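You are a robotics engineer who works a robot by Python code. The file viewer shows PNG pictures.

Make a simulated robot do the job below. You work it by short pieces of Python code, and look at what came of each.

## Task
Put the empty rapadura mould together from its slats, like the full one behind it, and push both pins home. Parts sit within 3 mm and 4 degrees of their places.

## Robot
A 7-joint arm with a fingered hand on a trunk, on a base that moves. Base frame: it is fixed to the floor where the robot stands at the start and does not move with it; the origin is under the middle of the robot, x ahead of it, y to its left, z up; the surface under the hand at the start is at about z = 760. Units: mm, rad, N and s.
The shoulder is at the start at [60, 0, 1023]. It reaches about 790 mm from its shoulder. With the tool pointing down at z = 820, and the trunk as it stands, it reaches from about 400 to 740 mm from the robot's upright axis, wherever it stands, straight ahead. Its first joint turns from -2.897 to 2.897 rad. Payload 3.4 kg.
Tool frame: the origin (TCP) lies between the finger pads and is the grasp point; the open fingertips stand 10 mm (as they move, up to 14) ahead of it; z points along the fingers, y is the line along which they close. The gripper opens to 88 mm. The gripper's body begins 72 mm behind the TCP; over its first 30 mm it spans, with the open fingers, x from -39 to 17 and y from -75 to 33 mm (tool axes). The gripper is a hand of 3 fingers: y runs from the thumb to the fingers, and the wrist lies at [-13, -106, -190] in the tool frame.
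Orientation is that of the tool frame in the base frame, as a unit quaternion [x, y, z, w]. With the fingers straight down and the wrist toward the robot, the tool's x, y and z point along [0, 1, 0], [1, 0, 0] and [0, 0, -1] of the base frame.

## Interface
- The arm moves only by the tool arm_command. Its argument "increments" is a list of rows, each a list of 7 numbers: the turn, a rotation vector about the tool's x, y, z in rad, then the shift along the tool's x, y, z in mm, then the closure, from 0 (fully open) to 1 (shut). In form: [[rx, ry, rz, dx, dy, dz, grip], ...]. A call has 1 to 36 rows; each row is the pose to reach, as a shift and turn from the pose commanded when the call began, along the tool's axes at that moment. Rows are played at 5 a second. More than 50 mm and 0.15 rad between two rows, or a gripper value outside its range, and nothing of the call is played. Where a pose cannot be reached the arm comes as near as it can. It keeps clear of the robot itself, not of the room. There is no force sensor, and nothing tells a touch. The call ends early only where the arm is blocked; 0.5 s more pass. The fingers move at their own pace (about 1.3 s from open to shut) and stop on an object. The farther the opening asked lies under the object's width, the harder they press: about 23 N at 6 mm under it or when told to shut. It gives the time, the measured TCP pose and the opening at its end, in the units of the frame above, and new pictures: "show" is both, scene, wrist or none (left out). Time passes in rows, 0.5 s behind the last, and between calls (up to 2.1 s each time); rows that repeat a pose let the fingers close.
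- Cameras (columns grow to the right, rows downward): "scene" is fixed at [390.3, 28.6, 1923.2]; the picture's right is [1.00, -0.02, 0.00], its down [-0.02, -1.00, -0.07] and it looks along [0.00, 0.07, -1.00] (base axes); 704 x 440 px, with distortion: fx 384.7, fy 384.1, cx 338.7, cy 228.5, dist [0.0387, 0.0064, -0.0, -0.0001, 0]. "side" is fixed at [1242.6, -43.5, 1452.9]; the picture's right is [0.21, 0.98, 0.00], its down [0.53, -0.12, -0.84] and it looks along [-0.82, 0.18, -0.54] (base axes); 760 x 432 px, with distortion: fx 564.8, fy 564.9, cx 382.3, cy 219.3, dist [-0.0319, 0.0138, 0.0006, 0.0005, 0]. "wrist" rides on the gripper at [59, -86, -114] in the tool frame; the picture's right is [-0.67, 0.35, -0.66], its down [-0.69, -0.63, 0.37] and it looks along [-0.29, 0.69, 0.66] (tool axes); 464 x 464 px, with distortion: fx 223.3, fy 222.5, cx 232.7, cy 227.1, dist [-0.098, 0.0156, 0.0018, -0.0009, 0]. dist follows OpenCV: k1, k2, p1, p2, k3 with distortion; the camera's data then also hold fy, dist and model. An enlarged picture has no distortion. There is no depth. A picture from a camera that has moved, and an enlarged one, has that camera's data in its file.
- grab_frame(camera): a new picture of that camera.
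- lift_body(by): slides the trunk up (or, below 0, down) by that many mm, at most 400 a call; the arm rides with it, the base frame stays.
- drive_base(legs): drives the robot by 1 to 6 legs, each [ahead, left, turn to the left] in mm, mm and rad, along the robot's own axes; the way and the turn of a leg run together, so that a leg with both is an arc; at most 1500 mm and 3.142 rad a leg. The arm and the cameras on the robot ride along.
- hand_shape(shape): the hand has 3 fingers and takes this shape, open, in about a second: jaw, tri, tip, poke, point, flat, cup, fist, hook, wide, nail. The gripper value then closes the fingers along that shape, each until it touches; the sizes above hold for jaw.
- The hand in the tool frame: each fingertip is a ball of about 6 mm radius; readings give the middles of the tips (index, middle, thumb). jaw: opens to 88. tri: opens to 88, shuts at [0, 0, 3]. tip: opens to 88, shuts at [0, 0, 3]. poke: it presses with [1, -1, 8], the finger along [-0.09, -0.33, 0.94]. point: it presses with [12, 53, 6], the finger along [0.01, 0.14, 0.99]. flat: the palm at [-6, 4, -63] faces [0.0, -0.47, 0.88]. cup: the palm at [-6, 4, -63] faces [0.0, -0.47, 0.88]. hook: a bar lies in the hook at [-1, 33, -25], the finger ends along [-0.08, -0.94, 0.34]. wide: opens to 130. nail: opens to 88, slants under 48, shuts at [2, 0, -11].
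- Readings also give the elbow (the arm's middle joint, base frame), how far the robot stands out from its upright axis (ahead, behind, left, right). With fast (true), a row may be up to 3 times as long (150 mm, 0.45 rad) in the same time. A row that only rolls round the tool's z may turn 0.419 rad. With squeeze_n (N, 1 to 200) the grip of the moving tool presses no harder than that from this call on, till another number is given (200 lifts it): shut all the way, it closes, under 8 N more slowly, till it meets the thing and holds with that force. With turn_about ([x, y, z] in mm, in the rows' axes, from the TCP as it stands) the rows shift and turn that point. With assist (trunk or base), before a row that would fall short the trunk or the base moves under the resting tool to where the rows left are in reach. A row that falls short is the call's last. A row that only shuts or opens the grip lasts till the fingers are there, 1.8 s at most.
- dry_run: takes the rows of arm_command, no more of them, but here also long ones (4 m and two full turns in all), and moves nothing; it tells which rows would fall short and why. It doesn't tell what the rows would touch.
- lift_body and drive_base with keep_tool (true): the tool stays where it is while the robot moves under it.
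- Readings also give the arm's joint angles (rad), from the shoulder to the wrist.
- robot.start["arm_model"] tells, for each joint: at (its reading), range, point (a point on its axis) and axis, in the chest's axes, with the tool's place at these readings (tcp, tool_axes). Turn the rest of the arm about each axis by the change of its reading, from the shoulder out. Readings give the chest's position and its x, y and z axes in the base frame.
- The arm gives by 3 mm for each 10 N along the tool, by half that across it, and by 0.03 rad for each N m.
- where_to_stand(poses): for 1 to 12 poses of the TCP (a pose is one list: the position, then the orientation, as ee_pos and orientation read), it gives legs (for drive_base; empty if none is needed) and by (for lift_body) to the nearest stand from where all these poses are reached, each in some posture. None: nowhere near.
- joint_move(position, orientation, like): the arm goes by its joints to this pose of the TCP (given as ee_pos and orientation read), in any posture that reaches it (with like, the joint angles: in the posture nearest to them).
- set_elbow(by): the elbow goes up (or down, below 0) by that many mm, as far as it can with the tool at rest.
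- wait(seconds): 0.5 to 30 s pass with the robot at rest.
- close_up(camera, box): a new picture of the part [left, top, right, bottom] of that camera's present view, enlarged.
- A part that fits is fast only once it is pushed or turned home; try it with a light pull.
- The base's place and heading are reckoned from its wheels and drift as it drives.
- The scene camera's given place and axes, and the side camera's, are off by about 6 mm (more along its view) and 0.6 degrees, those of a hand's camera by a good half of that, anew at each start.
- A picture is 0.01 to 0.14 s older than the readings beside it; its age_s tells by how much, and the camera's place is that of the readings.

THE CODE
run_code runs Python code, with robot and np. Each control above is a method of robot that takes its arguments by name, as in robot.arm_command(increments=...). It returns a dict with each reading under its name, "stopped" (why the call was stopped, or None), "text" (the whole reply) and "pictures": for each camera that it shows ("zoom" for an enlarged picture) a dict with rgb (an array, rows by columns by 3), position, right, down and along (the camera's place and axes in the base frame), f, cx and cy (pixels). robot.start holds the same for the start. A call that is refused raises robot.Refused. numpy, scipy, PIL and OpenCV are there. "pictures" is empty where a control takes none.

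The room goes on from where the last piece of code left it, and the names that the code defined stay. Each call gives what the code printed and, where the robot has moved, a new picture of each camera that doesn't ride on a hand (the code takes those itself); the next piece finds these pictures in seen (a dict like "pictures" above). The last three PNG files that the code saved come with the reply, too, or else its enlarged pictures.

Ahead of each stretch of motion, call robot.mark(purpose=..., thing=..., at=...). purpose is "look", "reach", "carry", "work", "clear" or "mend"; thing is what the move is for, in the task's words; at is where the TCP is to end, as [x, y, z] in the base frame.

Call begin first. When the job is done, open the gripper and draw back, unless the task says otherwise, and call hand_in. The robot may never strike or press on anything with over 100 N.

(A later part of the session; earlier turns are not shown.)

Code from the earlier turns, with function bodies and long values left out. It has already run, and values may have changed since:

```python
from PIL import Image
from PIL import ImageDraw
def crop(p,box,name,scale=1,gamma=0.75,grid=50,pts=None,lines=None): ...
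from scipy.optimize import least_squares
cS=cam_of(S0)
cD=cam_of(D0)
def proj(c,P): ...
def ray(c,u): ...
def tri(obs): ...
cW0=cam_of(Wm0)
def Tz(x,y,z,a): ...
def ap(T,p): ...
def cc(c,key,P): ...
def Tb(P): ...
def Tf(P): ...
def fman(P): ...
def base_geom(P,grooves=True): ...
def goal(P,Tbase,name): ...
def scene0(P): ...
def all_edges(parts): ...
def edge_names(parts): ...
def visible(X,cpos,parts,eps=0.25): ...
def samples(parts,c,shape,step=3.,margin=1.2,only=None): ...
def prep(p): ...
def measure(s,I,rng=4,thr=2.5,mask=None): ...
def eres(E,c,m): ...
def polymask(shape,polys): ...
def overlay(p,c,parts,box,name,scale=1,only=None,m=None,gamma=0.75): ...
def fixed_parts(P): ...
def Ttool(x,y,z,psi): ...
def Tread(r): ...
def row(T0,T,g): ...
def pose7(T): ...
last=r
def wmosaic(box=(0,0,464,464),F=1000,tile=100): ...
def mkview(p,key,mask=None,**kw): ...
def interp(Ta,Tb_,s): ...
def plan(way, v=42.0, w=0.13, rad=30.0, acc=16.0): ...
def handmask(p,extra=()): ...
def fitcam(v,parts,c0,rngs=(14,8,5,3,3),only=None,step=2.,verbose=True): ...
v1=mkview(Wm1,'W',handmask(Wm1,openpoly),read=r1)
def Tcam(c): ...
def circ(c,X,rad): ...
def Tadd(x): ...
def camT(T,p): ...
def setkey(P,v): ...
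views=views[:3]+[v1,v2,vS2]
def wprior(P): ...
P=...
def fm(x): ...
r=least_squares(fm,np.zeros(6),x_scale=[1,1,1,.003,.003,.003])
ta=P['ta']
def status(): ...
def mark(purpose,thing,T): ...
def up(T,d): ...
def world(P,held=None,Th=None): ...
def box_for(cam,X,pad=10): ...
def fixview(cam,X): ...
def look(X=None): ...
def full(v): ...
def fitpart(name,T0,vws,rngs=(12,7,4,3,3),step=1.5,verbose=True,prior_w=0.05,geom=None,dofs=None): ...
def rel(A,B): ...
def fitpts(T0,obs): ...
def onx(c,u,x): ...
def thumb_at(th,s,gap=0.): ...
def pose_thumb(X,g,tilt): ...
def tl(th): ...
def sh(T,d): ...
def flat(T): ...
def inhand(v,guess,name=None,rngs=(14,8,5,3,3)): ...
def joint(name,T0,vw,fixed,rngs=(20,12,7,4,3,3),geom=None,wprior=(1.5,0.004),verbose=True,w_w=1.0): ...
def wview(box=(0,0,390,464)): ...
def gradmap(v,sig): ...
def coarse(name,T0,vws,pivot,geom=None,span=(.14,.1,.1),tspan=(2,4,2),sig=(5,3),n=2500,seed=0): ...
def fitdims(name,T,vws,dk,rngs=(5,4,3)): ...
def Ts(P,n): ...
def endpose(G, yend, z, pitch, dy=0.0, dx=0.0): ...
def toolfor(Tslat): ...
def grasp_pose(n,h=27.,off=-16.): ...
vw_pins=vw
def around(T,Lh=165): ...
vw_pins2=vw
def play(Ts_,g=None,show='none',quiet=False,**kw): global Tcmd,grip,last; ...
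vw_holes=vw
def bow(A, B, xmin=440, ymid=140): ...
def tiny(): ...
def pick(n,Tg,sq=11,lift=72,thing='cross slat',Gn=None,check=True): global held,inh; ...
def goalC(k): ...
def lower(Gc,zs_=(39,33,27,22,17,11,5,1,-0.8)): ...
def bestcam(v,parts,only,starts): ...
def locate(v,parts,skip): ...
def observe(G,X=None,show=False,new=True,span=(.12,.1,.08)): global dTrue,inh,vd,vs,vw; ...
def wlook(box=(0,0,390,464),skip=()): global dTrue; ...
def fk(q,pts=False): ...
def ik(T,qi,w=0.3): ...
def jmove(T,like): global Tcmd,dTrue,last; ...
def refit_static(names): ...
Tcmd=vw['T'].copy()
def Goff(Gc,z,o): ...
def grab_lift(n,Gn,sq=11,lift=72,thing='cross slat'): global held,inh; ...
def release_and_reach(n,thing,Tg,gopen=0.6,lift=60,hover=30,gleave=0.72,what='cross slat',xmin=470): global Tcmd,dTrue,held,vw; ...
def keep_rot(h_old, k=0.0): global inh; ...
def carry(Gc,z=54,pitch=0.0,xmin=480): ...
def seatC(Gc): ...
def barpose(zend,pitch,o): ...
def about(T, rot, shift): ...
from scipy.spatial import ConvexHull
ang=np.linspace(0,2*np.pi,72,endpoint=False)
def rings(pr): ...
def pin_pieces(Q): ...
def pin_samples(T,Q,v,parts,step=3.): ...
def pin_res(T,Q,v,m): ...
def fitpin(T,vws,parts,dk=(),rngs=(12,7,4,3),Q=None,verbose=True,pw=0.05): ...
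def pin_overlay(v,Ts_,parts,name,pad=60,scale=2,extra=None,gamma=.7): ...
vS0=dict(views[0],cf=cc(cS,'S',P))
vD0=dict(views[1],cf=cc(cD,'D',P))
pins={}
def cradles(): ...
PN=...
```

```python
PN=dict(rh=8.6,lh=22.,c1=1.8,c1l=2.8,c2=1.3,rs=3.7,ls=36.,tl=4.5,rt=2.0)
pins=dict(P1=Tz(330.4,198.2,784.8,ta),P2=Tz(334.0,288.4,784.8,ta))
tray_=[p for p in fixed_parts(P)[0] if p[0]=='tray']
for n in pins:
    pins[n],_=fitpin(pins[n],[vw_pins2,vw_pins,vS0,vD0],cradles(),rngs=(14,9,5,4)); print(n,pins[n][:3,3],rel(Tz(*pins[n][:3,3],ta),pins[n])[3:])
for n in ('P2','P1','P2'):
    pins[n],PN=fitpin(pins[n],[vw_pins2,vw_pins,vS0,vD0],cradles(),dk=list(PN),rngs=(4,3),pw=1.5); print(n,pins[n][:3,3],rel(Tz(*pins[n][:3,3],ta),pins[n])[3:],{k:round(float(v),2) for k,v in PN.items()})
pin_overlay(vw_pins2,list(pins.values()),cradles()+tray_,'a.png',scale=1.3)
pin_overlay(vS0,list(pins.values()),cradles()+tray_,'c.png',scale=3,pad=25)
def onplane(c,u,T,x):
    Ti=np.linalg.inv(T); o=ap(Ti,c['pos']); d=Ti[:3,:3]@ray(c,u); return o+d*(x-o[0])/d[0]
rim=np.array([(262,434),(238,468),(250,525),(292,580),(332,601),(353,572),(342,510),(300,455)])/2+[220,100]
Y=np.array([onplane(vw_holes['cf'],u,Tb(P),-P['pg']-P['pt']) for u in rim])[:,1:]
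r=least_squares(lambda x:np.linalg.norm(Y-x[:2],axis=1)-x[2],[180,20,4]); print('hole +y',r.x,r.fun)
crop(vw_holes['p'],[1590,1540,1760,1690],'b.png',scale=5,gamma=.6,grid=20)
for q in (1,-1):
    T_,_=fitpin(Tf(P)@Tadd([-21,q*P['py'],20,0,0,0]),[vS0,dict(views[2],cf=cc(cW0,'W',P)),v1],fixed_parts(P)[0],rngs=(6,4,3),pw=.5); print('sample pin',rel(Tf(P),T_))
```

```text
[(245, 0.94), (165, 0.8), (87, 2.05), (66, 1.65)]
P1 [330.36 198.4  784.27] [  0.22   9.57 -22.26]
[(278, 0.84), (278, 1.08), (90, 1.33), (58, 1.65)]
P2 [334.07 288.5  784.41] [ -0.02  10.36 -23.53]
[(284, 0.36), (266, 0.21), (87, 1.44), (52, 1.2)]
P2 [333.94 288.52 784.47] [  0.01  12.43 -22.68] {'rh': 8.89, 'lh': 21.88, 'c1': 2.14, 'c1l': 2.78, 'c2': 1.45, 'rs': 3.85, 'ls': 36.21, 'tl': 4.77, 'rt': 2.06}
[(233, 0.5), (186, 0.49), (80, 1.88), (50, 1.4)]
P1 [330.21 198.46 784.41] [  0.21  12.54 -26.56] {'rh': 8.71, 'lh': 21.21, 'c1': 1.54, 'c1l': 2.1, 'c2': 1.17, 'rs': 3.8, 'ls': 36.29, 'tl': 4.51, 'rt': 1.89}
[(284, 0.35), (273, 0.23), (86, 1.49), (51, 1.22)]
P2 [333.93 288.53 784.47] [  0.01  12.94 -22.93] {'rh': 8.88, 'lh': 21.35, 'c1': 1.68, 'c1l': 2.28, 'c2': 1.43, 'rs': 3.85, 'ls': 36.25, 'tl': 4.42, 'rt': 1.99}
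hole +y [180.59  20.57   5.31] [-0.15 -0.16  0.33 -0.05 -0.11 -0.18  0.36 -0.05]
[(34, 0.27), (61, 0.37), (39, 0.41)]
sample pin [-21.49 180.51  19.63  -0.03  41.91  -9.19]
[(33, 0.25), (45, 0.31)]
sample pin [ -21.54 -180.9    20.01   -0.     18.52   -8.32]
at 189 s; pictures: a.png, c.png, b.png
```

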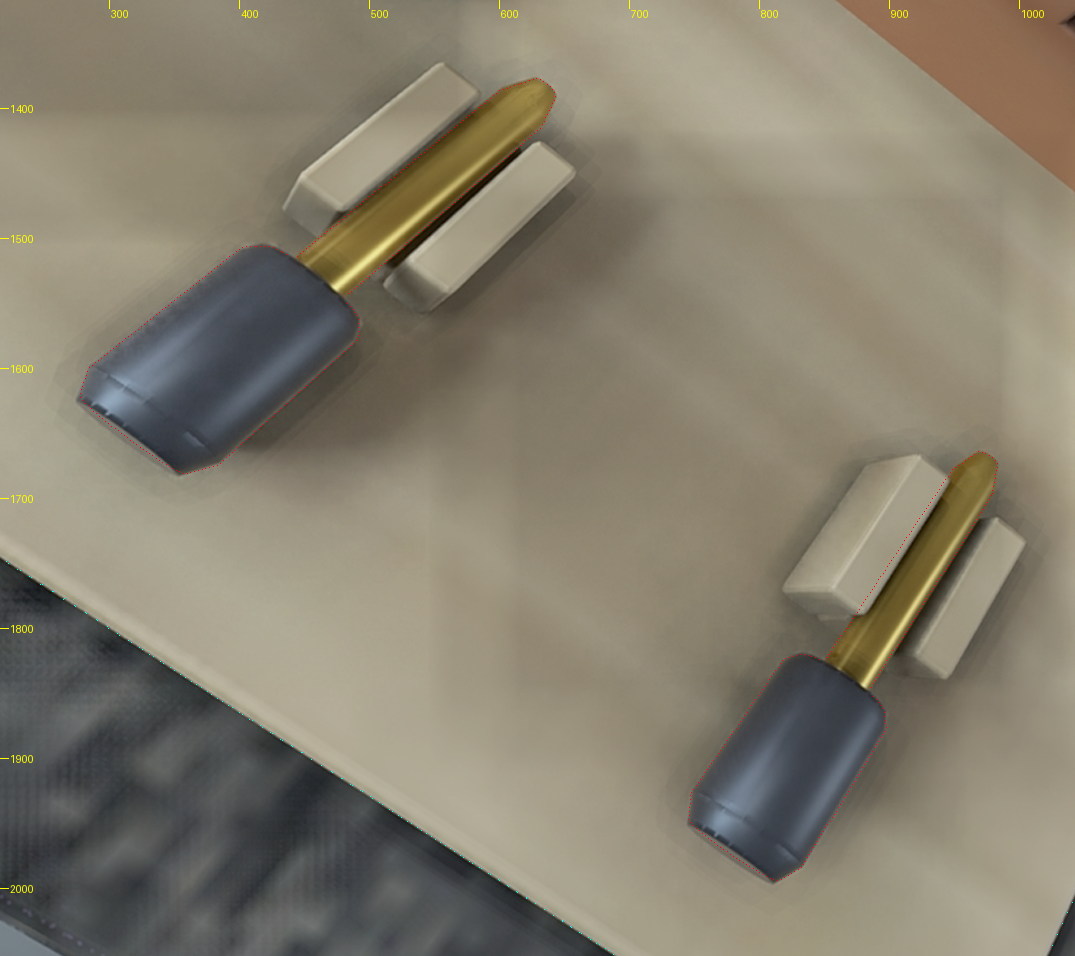

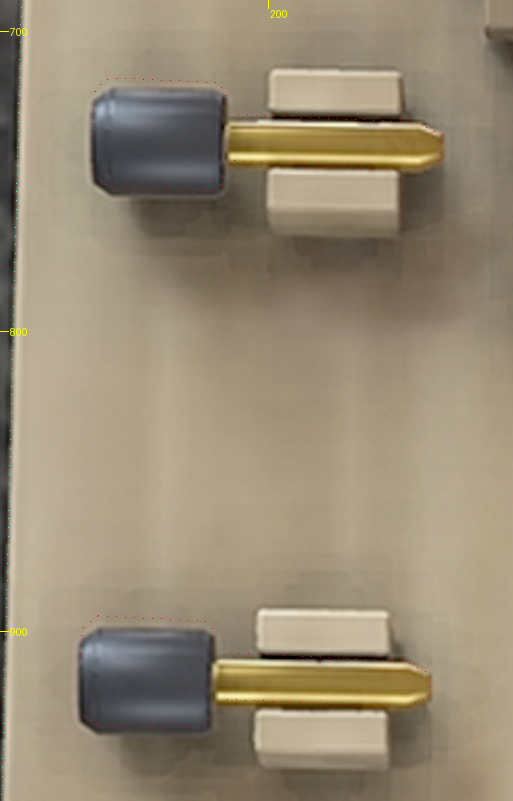

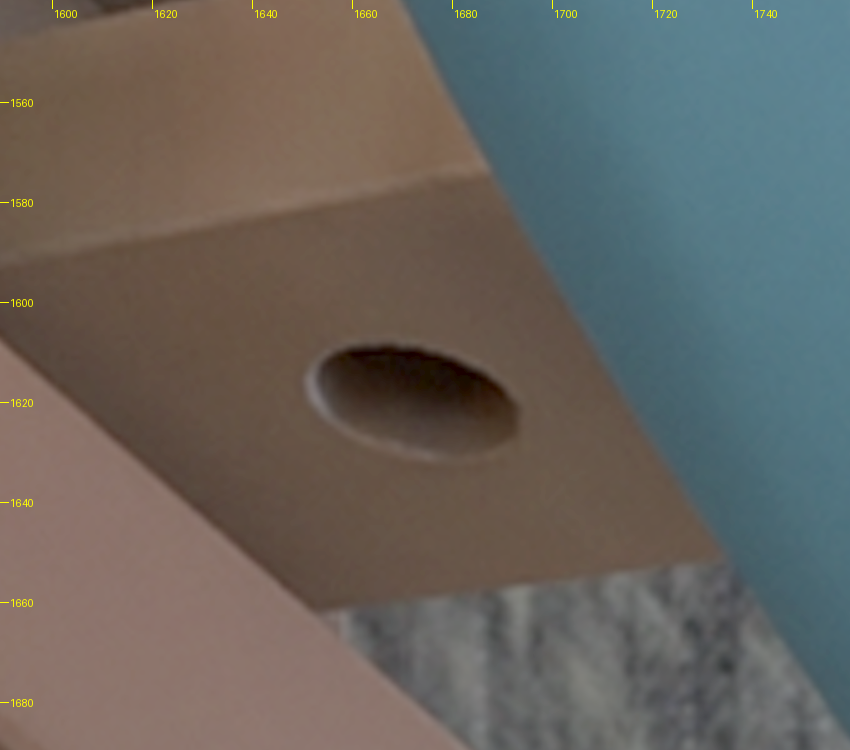

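```python
pins['P1']=Tz(330.3,197.9,784.5,ta); pins['P2']=Tz(334.0,288.0,784.5,ta)
PN.update(lh=21.9,c1=2.0,c1l=2.7,rh=8.85,rs=3.87)
XF=-P['pg']-P['pt']
def hole(q): return Tb(P)@Tadd([XF,q*180.6,20.3,0,0,0])      # pin frame when home
def pin_grasp(n,s):
    # s=+1: tool x against the pin's axis; s=-1: along it
    T=pins[n]; psi=np.arctan2(T[1,0],T[0,0])+s*np.pi/2
    return Ttool(*ap(T,[-10.8-s*2.0,0,3.0]),psi)
Tg1=pin_grasp('P1',1); Tg2=pin_grasp('P2',-1)
def put(n,Tg,q,d): return hole(q)@Tadd([-d,0,0,0,0,0])@np.linalg.inv(pins[n])@Tg
mid=interp(up(put('P1',Tg1,1,0),60),up(Tg2,70),.5); mid=Ttool(460,150,870,0.05)
way=[up(Tcmd,25),up(Tg1,75),Tg1,up(Tg1,60),up(put('P1',Tg1,1,40),45),put('P1',Tg1,1,40),put('P1',Tg1,1,0),up(put('P1',Tg1,1,20),60),mid,up(Tg2,70),Tg2,up(Tg2,65),Ttool(420,60,862,-1.55),up(put('P2',Tg2,-1,40),55),put('P2',Tg2,-1,40),put('P2',Tg2,-1,0)]
print(robot.dry_run(increments=[row(Tcmd,T_,.5) for T_ in way[:8]])['text'])
try: print(robot.dry_run(increments=[row(Tcmd,T_,.5) for T_ in way])['text'])
except robot.Refused as e: print(e)
q=np.array(last['joint angles'])
for T_ in way:
    q,e=ik(T_,q); print(T_[:3,3].round(0),q,round(e,3))
tiny()
```

```text
every row is in reach
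fingertips at the last pose, as now bent (base frame): [[345.0, 34.0, 864.0], [359.0, 36.0, 864.0], [355.0, 3.0, 865.0]]
every row is in reach
fingertips at the last pose, as now bent (base frame): [[427.0, -350.0, 802.0], [413.0, -353.0, 802.0], [417.0, -319.0, 804.0]]
[ 425. -141.  866.] [ 1.25  0.55  0.44  1.77  0.62  0.62 -1.53] 0.0
[318. 198. 862.] [ 1.05  0.13  0.86  2.39  0.71  0.91 -2.24] 0.001
[318. 198. 788.] [ 0.91  0.47  0.71  2.39  0.6   0.61 -2.3 ] 0.0
[318. 198. 848.] [ 0.96  0.19  0.77  2.4   0.7   0.85 -2.26] 0.0
[330.  26. 848.] [ 1.09  0.48  0.5   1.97  0.27  1.2  -2.44] 0.0
[330.  26. 803.] [ 1.06  0.6   0.47  1.97  0.23  1.09 -2.46] 0.0
[369.  31. 803.] [ 0.98  0.68  0.47  1.83  0.22  1.12 -2.38] 0.0
[350.  28. 863.] [ 1.05  0.48  0.5   1.9   0.28  1.25 -2.39] 0.0
[460. 150. 870.] [ 0.14  0.14  0.08  2.3   0.69  0.08 -0.79] 0.004
[325. 288. 858.] [-0.25  0.41  0.57  2.05  2.51 -1.36 -0.37] 0.001
[325. 288. 788.] [-0.31  0.61  0.49  2.04  2.4  -1.22 -0.23] 0.0
[325. 288. 852.] [-0.26  0.42  0.55  2.05  2.51 -1.34 -0.36] 0.0
[420.  60. 862.] [ 0.18  0.32  0.24  2.09  2.24 -1.   -0.93] 0.0
[ 379. -332.  858.] [ 1.06  0.75  0.22  1.41  2.24 -0.58 -1.97] 0.001
[ 379. -332.  803.] [ 1.    0.86  0.13  1.41  2.16 -0.48 -1.83] 0.0
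[ 418. -327.  803.] [ 0.94  0.94  0.16  1.26  2.19 -0.57 -1.85] 0.0
at 189 s; pictures: scene, side, t.png
```

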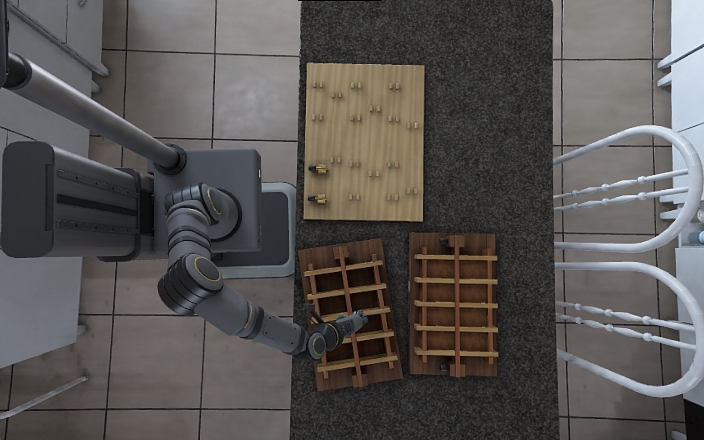

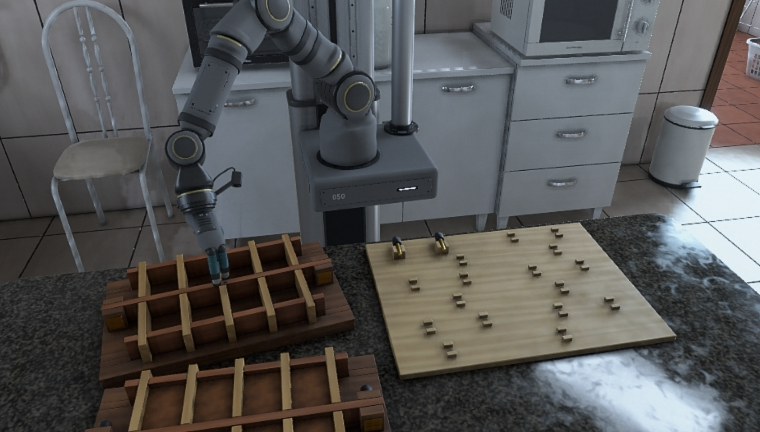

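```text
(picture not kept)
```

```python
import inspect
print(PN); print(XF); print(P)
print(Tcmd.round(3)); print(Tg1.round(3)); print(Tg2.round(3))
print(hole(1).round(3)); print(hole(-1).round(3))
```

```text
{'rh': 8.85, 'lh': 21.9, 'c1': 2.0, 'c1l': 2.7, 'c2': np.float64(1.4315719766327362), 'rs': 3.87, 'ls': np.float64(36.25103591471792), 'tl': np.float64(4.423912228347655), 'rt': np.float64(1.990292528858244)}
-20.656099386691782
{'zt': np.float64(756.8087734875701), 'bx': np.float64(425.0851560669722), 'by': np.float64(-144.06911155359825), 'ba': np.float64(0.1249629157258417), 'hw': np.float64(125.28711094295801), 'hl': np.float64(205.68385948473266), 'bh': np.float64(22.925369645587182), 'g': np.float64(92.33315957064298), 'gw': np.float64(13.24913956005246), 'gl': np.float64(161.00293793336948), 'gd': 5.6, 'pg': np.float64(6.806283229948231), 'pt': np.float64(13.84981615674355), 'py': np.float64(180.63619729065223), 'pl': np.float64(15.920207729620879), 'ph': np.float64(40.2491325362221), 'fx': np.float64(728.3587286907396), 'fy': np.float64(-120.30968195994389), 'fa': np.float64(-0.04096252818120589), 'tx': np.float64(482.34246515117627), 'ty': np.float64(371.861558604201), 'ta': np.float64(-0.04100219990575164), 'thw': np.float64(180.6413647419732), 'thl': np.float64(240.8051378225805), 'th': np.float64(9.95512798696014), 'T': np.float64(11.894428295869634), 'LL': 320.6, 'LH': 45.75, 'p': np.float64(67.23788552459995), 'nw': 13.15, 'Ln': np.float64(20.302437189315878), 'CL': np.float64(226.38473065605947), 'CH': 39.8, 'Cb': 20.3, 'Ct': np.float64(20.411964481917305), 'BL': np.float64(397.07503125706336), 'BH': 39.8, 'Bn': 20.2, 'ch': 1.5, 'zc': 0.5, 'zB': 0.5, 'L1x': np.float64(396.8389992370266), 'L1y': np.float64(415.50561444569826), 'L1a': np.float64(-0.04092158319046728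), 'L2x': np.float64(625.8092516747779), 'L2y': np.float64(315.7448584531978), 'L2a': np.float64(-0.04117519973090966), 'Bx': np.float64(511.389203554919), 'By': np.float64(370.62248967563613), 'Ba': np.float64(-0.04111796278749464), 'C1x': np.float64(341.9424306612927), 'C1y': np.float64(498.2987201310049), 'C1a': np.float64(-0.041352981028185264), 'C2x': np.float64(448.3923155652947), 'C2y': np.float64(252.6761279798631), 'C2a': np.float64(-0.04070990588776423), 'C3x': np.float64(458.28055769780593), 'C3y': np.float64(493.4615894623359), 'C3a': np.float64(-0.040985611199498645), 'C4x': np.float64(564.7235024223146), 'C4y': np.float64(247.88616062148697), 'C4a': np.float64(-0.0413800535967687), 'C5x': np.float64(574.6320612965806), 'C5y': np.float64(488.62158111285123), 'C5a': np.float64(-0.04076176004851793), 'S0': np.float64(-0.47285565980407074), 'S1': np.float64(-6.9920364041711425), 'S2': np.float64(-0.5879487610708752), 'S3': np.float64(-0.003866508743131244), 'S4': np.float64(0.00575508140713874), 'S5': np.float64(-0.0006578237279115201), 'D0': np.float64(9.415817117535768), 'D1': np.float64(1.9242738309730505), 'D2': np.float64(1.6132521005567209), 'D3': np.float64(0.0020117771765905804), 'D4': np.float64(0.0010715446368322378), 'D5': np.float64(0.002596389797569323), 'W0': np.float64(-0.8562944245156133), 'W1': np.float64(-0.501679819066466), 'W2': np.float64(0.16266852948174954), 'W3': np.float64(0.0038082038442720776), 'W4': np.float64(-8.68871249760113e-05), 'W5': np.float64(-0.0003363084855112425), 'Wa0': np.float64(-3.9489213005806154), 'Wa1': np.float64(-0.4965489312090277), 'Wa2': np.float64(-0.19093397891748243), 'Wa3': np.float64(0.002805123676460344), 'Wa4': np.float64(-0.002344661635672896), 'Wa5': np.float64(-0.0014834352084825407), 'Wb0': np.float64(-3.9105445903313756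), 'Wb1': np.float64(-1.5064098253093685), 'Wb2': np.float64(0.09909071328253664), 'Wb3': np.float64(0.0017144418369315507), 'Wb4': np.float64(-0.002671959671382686), 'Wb5': np.float64(-0.00047006288752671243)}
[[  -0.16    0.99    0.01  424.77]
 [   0.99    0.16    0.01 -140.63]
 [   0.01    0.01   -1.    840.72]
 [   0.      0.      0.      1.  ]]
[[ -1.     0.04   0.   317.51]
 [  0.04   1.     0.   198.43]
 [  0.     0.    -1.   787.5 ]
 [  0.     0.     0.     1.  ]]
[[  1.    -0.04   0.   325.21]
 [ -0.04  -1.     0.   288.36]
 [  0.     0.    -1.   787.5 ]
 [  0.     0.     0.     1.  ]]
[[  0.99  -0.12   0.   382.08]
 [  0.12   0.99   0.    32.55]
 [  0.     0.     1.   800.03]
 [  0.     0.     0.     1.  ]]
[[   0.99   -0.12    0.    427.1 ]
 [   0.12    0.99    0.   -325.83]
 [   0.      0.      1.    800.03]
 [   0.      0.      0.      1.  ]]
at 189 s; pictures: none, as the robot has not moved
```

```python
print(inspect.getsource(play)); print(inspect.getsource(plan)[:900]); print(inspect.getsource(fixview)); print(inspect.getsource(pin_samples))
p=robot.grab_frame(camera='side')['pictures']['side']; Image.fromarray(p['rgb']).resize((1520,864),Image.LANCZOS).save('a.png')
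p=robot.grab_frame(camera='scene')['pictures']['scene']; Image.fromarray(p['rgb']).resize((1408,880),Image.LANCZOS).save('b.png')
p=robot.grab_frame(camera='wrist')['pictures']['wrist']; Image.fromarray(p['rgb']).resize((928,928),Image.LANCZOS).save('c.png')
```

```text
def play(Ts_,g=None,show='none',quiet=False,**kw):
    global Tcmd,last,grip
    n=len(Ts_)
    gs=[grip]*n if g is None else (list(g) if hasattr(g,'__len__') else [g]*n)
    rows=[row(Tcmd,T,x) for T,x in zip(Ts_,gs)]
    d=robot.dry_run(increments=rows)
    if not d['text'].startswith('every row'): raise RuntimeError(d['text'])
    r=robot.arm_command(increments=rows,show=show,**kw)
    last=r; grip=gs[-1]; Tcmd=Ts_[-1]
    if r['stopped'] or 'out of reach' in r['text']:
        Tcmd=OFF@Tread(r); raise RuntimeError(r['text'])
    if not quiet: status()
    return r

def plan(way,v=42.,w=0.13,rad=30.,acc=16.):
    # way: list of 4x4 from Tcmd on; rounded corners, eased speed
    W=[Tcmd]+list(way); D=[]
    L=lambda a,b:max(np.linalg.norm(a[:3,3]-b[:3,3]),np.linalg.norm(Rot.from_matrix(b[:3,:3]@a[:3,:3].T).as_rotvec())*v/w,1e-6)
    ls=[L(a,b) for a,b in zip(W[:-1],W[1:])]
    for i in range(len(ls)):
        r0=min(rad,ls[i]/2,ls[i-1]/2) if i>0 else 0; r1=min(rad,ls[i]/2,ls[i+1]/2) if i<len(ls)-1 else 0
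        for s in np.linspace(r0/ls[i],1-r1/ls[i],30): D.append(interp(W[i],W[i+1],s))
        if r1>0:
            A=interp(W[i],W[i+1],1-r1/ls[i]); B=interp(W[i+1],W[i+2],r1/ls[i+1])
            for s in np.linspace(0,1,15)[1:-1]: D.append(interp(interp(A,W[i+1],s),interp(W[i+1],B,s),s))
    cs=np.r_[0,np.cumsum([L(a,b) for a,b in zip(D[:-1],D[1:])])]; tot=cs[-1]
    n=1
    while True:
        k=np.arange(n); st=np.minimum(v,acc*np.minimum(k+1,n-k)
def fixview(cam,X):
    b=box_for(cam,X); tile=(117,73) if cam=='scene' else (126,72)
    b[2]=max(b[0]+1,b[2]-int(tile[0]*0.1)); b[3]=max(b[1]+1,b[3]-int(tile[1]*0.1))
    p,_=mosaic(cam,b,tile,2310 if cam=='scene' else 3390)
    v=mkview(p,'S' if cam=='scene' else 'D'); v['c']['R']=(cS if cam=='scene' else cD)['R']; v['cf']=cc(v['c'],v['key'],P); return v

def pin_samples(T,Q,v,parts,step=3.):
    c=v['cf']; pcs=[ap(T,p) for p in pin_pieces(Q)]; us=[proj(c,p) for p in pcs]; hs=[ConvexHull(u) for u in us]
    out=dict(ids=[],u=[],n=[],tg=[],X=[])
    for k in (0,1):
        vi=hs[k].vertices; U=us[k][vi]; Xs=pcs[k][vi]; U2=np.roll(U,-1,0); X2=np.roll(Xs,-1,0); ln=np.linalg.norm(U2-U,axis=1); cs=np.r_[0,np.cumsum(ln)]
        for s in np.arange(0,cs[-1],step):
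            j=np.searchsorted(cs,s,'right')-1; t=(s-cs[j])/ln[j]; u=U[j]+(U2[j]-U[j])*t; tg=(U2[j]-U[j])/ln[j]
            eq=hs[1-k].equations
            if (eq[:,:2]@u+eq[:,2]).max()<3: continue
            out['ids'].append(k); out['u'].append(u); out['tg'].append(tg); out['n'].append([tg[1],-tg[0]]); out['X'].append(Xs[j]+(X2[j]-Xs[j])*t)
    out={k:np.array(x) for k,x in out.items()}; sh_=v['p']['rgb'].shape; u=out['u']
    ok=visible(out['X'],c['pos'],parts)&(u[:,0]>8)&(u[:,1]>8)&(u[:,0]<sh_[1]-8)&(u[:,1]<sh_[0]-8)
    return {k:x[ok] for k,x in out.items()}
at 189 s; pictures: a.png, b.png, c.png
```

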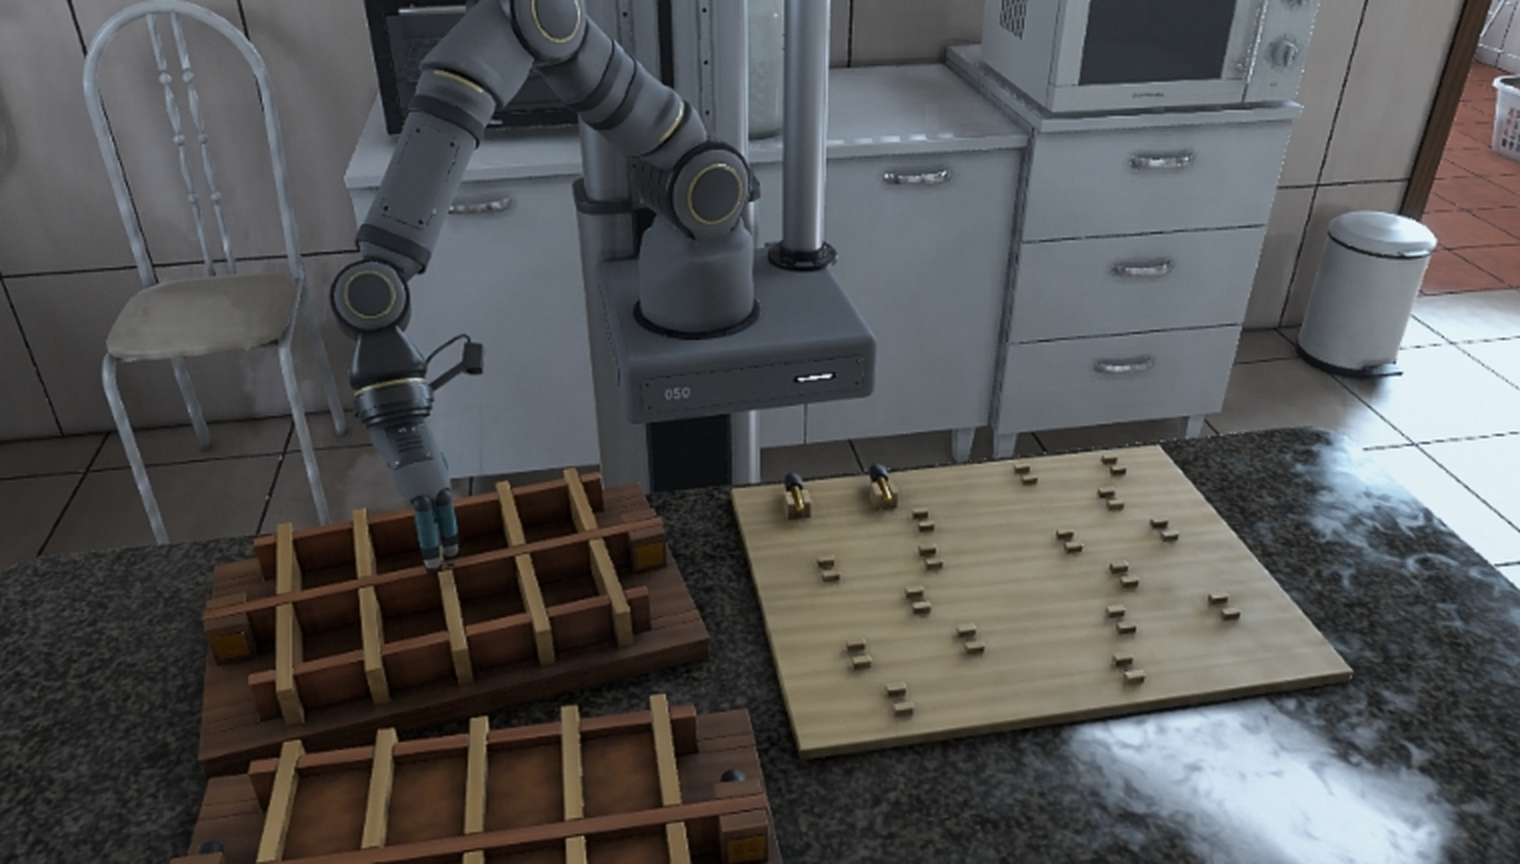

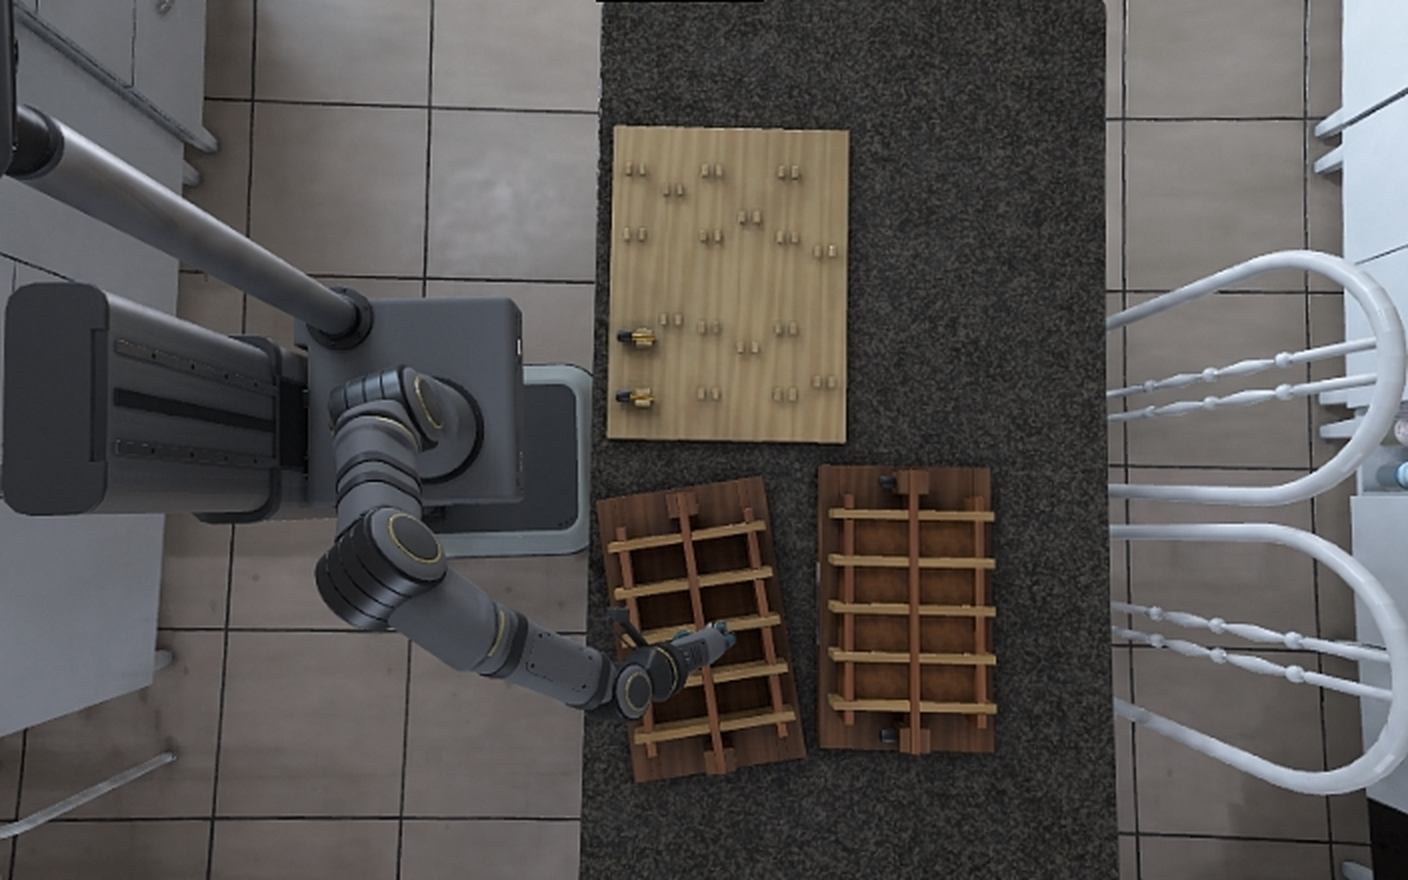

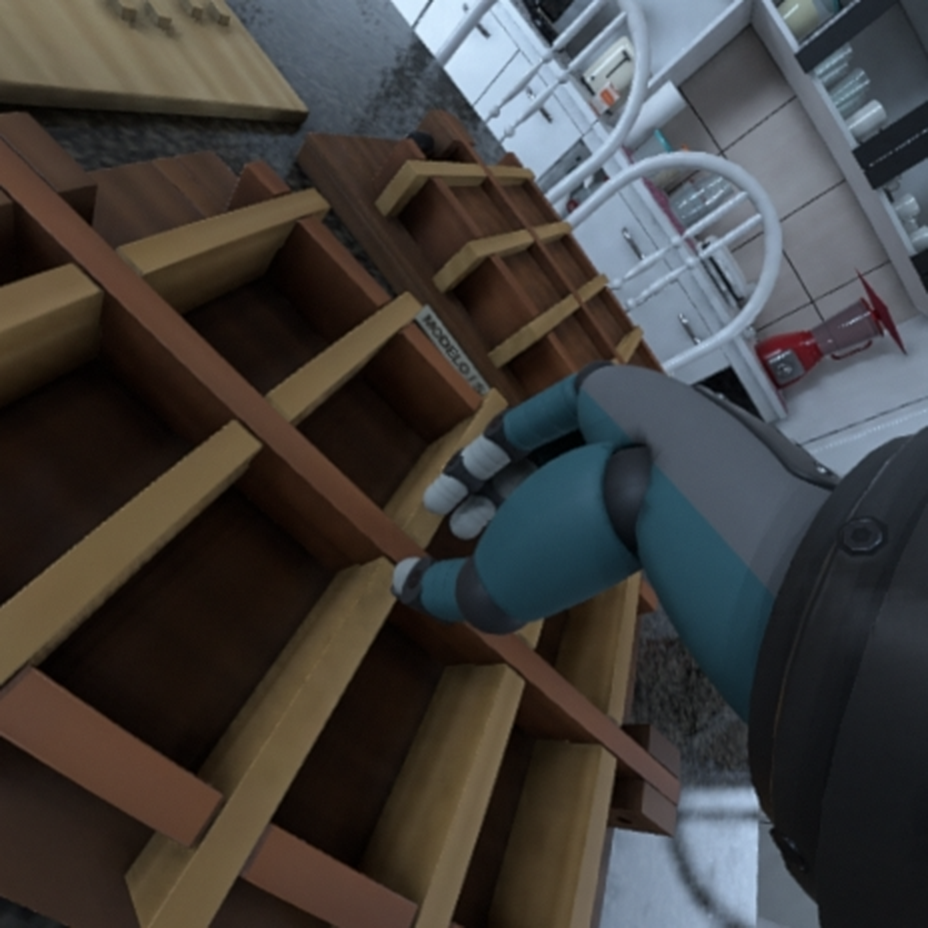

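```python
mark('reach','first pin',Tg1)
path=plan([up(Tcmd,28),up(Tg1,80),up(Tg1,26)])
n=len(path); gs=list(np.interp(np.arange(n),[0,2,n-4,n],[0.78,0.78,0.56,0.56]))
print(n); r=play(path,g=gs)
vw=wlook()
parts=world(P)+cradles()
T1,_=fitpin(pins['P1'],[vw],parts)
print(rel(pins['P1'],T1))
pin_overlay(vw,[T1],parts,'a.png',pad=120,scale=2)
Image.fromarray(robot.grab_frame(camera='wrist')['pictures']['wrist']['rgb']).resize((928,928),Image.LANCZOS).save('b.png')
```

```text
14
t 193.3 pos [317.76 198.96 814.06] err [0.25 0.53 0.56] rot mrad [ 0.7  2.9 -1.1] w 38.4 tips [[5.0, 24.8, 3.3], [-8.6, 24.3, 4.3], [-1.6, -26.0, 2.5]] q [1.031, 0.394, 0.846, 2.393, 0.564, 0.681, -2.211]
true-cmd [-0.16  1.35  2.15 -0.27  2.67  1.14]
[(99, 0.2)]
[  0.5    3.19  -3.95  -2.21   6.66 -25.92]
at 193 s; pictures: scene, side, a.png, b.png
```

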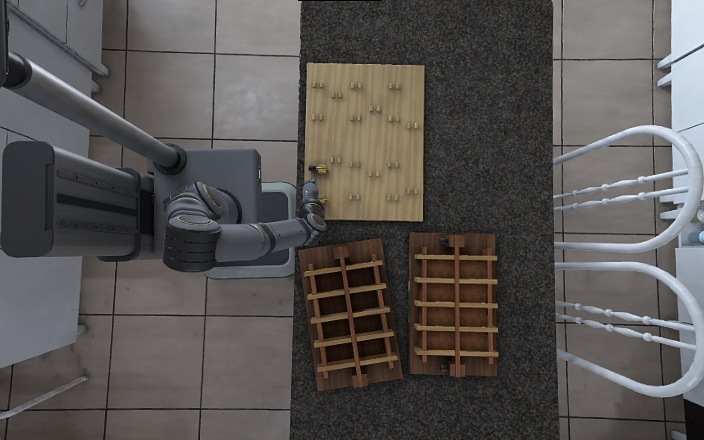

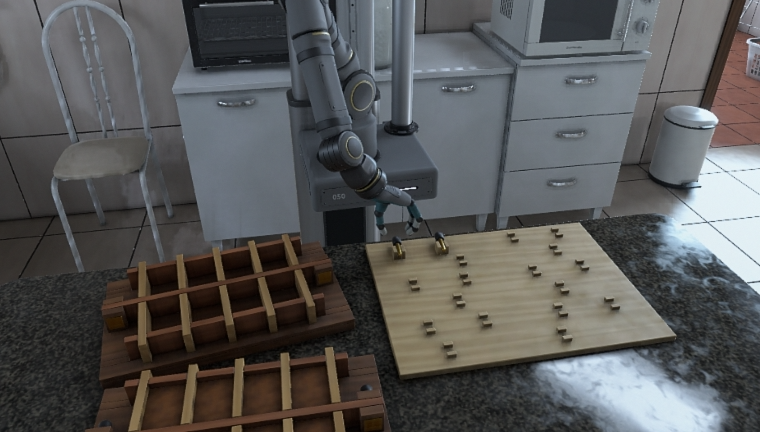

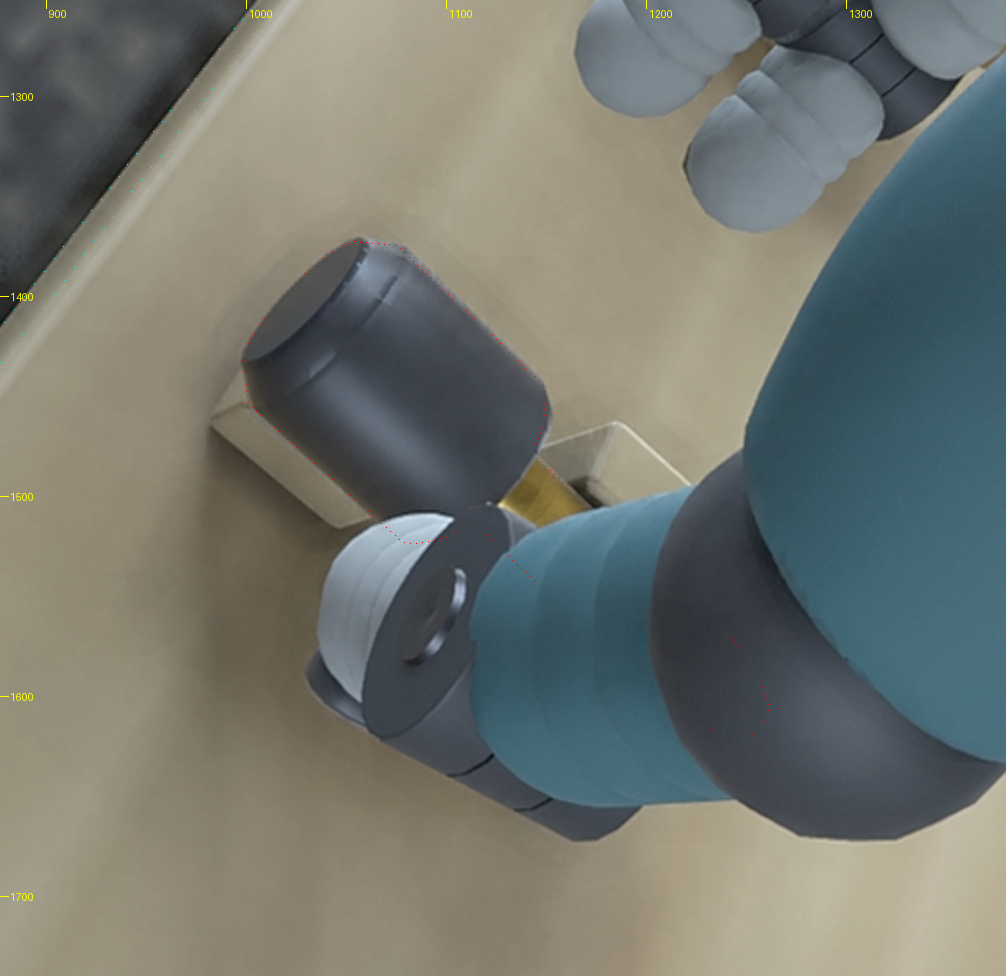

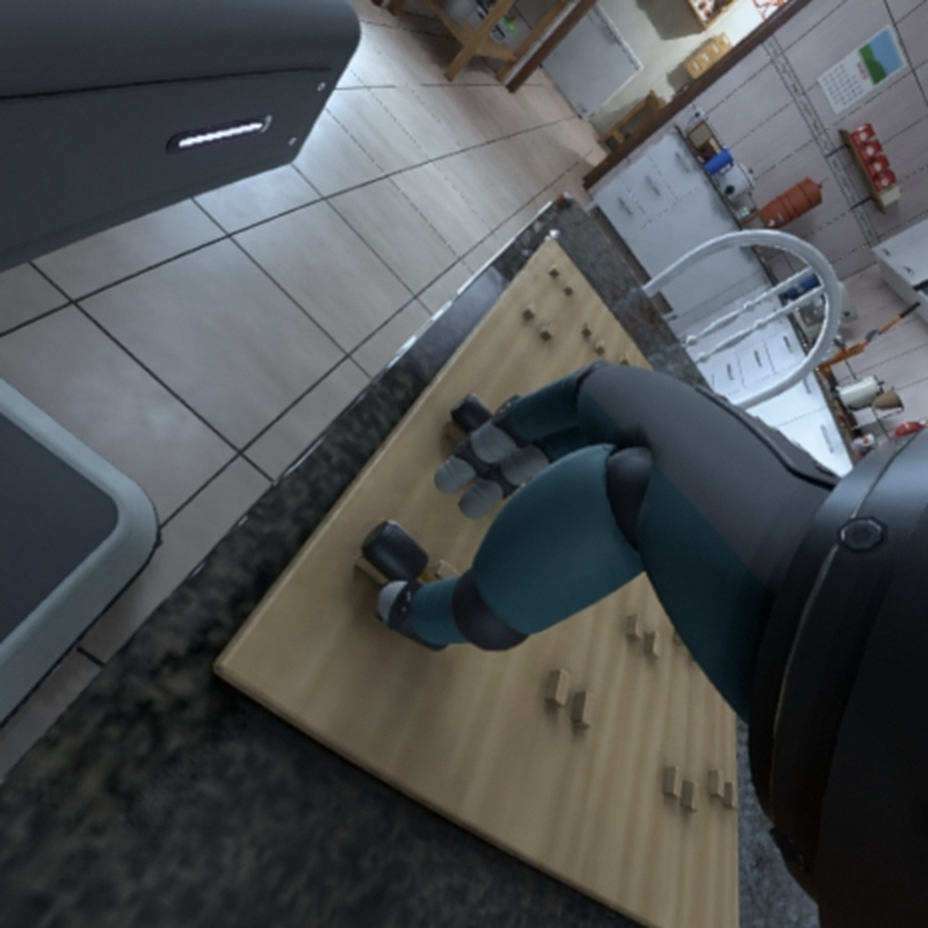

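```python
XP=np.array([[300,170,768],[380,170,768],[300,310,800],[380,310,768],[300,170,800],[380,170,800]],float)
vd=fixview('side',XP)
T1b,_=fitpin(pins['P1'],[vw,vd],parts)
print(rel(pins['P1'],T1b))
T2b,_=fitpin(pins['P2'],[vd],parts,pw=0.3)
print(rel(pins['P2'],T2b))
pin_overlay(vd,[T1b,pins['P2']],parts,'a.png',pad=60,scale=3)
pin_overlay(vw,[T1b],parts,'b.png',pad=60,scale=2)
print(vw['T'].round(2)); print(rel(vw['T'],T1b))
```

```text
[(105, 0.5), (71, 0.87)]
[ -0.45   1.07  -0.88   0.05  -2.57 -53.8 ]
[(69, 0.25)]
[  1.53   0.34   0.22   0.4   -8.19 -45.65]
[[ -1.     0.04  -0.   317.72]
 [  0.04   1.     0.   199.77]
 [  0.     0.    -1.   811.35]
 [  0.     0.     0.     1.  ]]
[ -12.26   -0.27   27.7   -82.57 3135.26    0.23]
at 193 s; pictures: a.png, b.png
```

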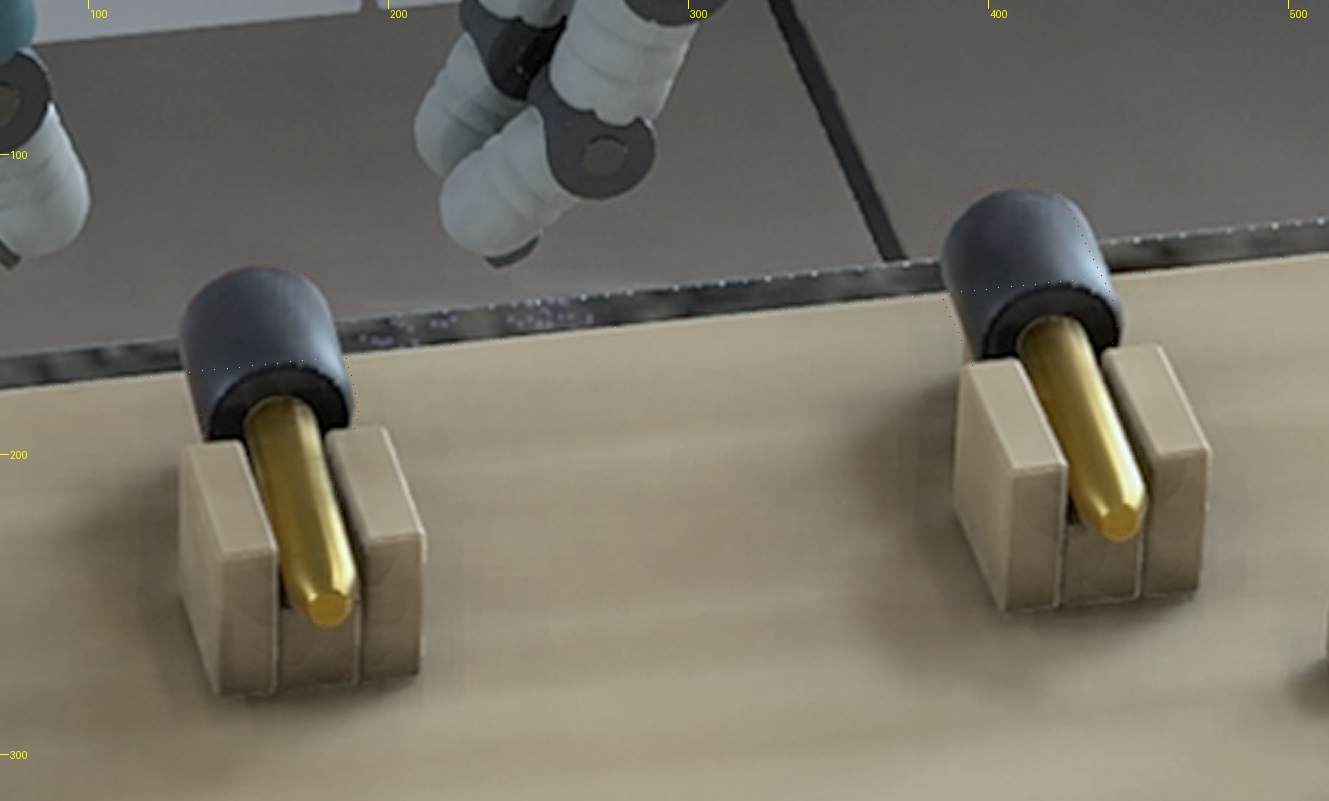

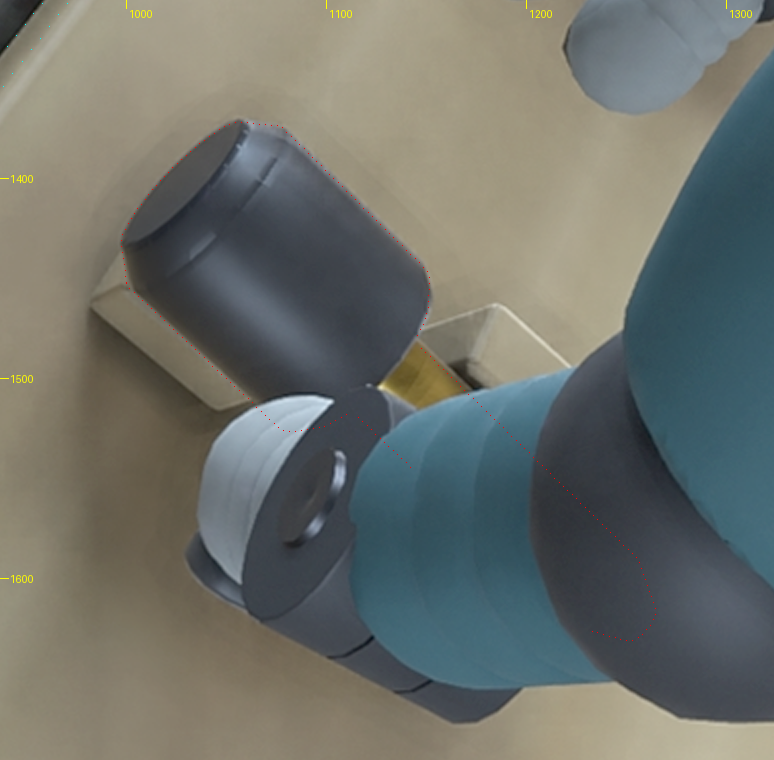

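```python
pins['P1']=T1b
Tg=sh(Tcmd,[0,-0.4,-25.0])
path=plan([Tg],acc=8)
play(path,g=list(np.linspace(0.58,0.68,len(path))))
play([Tcmd],g=1.0,squeeze_n=8)
vw=wlook()
T1c,_=fitpin(pins['P1'],[vw],parts,pw=0.3)
print(rel(pins['P1'],T1c)); print(rel(vw['T'],T1c))
pin_overlay(vw,[T1c],parts,'a.png',pad=120,scale=2)
vd=fixview('side',XP); pin_overlay(vd,[T1c],parts,'b.png',pad=100,scale=3)
```

```text
t 194.4 pos [318.64 199.07 790.06] err [1.13 1.05 1.56] rot mrad [ 2.7  2.9 -1.1] w 28.3 tips [[4.8, 19.0, 2.7], [-8.7, 20.2, 3.2], [0.3, -17.7, 1.5]] q [0.99, 0.499, 0.792, 2.386, 0.52, 0.595, -2.227]
t 195.7 pos [318.94 198.87 789.56] err [1.43 0.85 1.06] rot mrad [ 0.8  4.9 -1.1] w 14.6 tips [[5.0, 12.0, 3.4], [-9.7, 13.4, 2.3], [0.0, -13.0, 1.8]] q [0.988, 0.503, 0.791, 2.382, 0.518, 0.595, -2.227]
true-cmd [ 0.01  1.28  2.57 -3.26  6.14  0.66]
[(89, 0.51)]
[ 1.   -0.72 -2.56 -1.2   9.59 50.36]
[  -13.34    -0.59     4.79     4.38 -3140.67    -6.61]
at 196 s; pictures: scene, side, a.png, b.png
```

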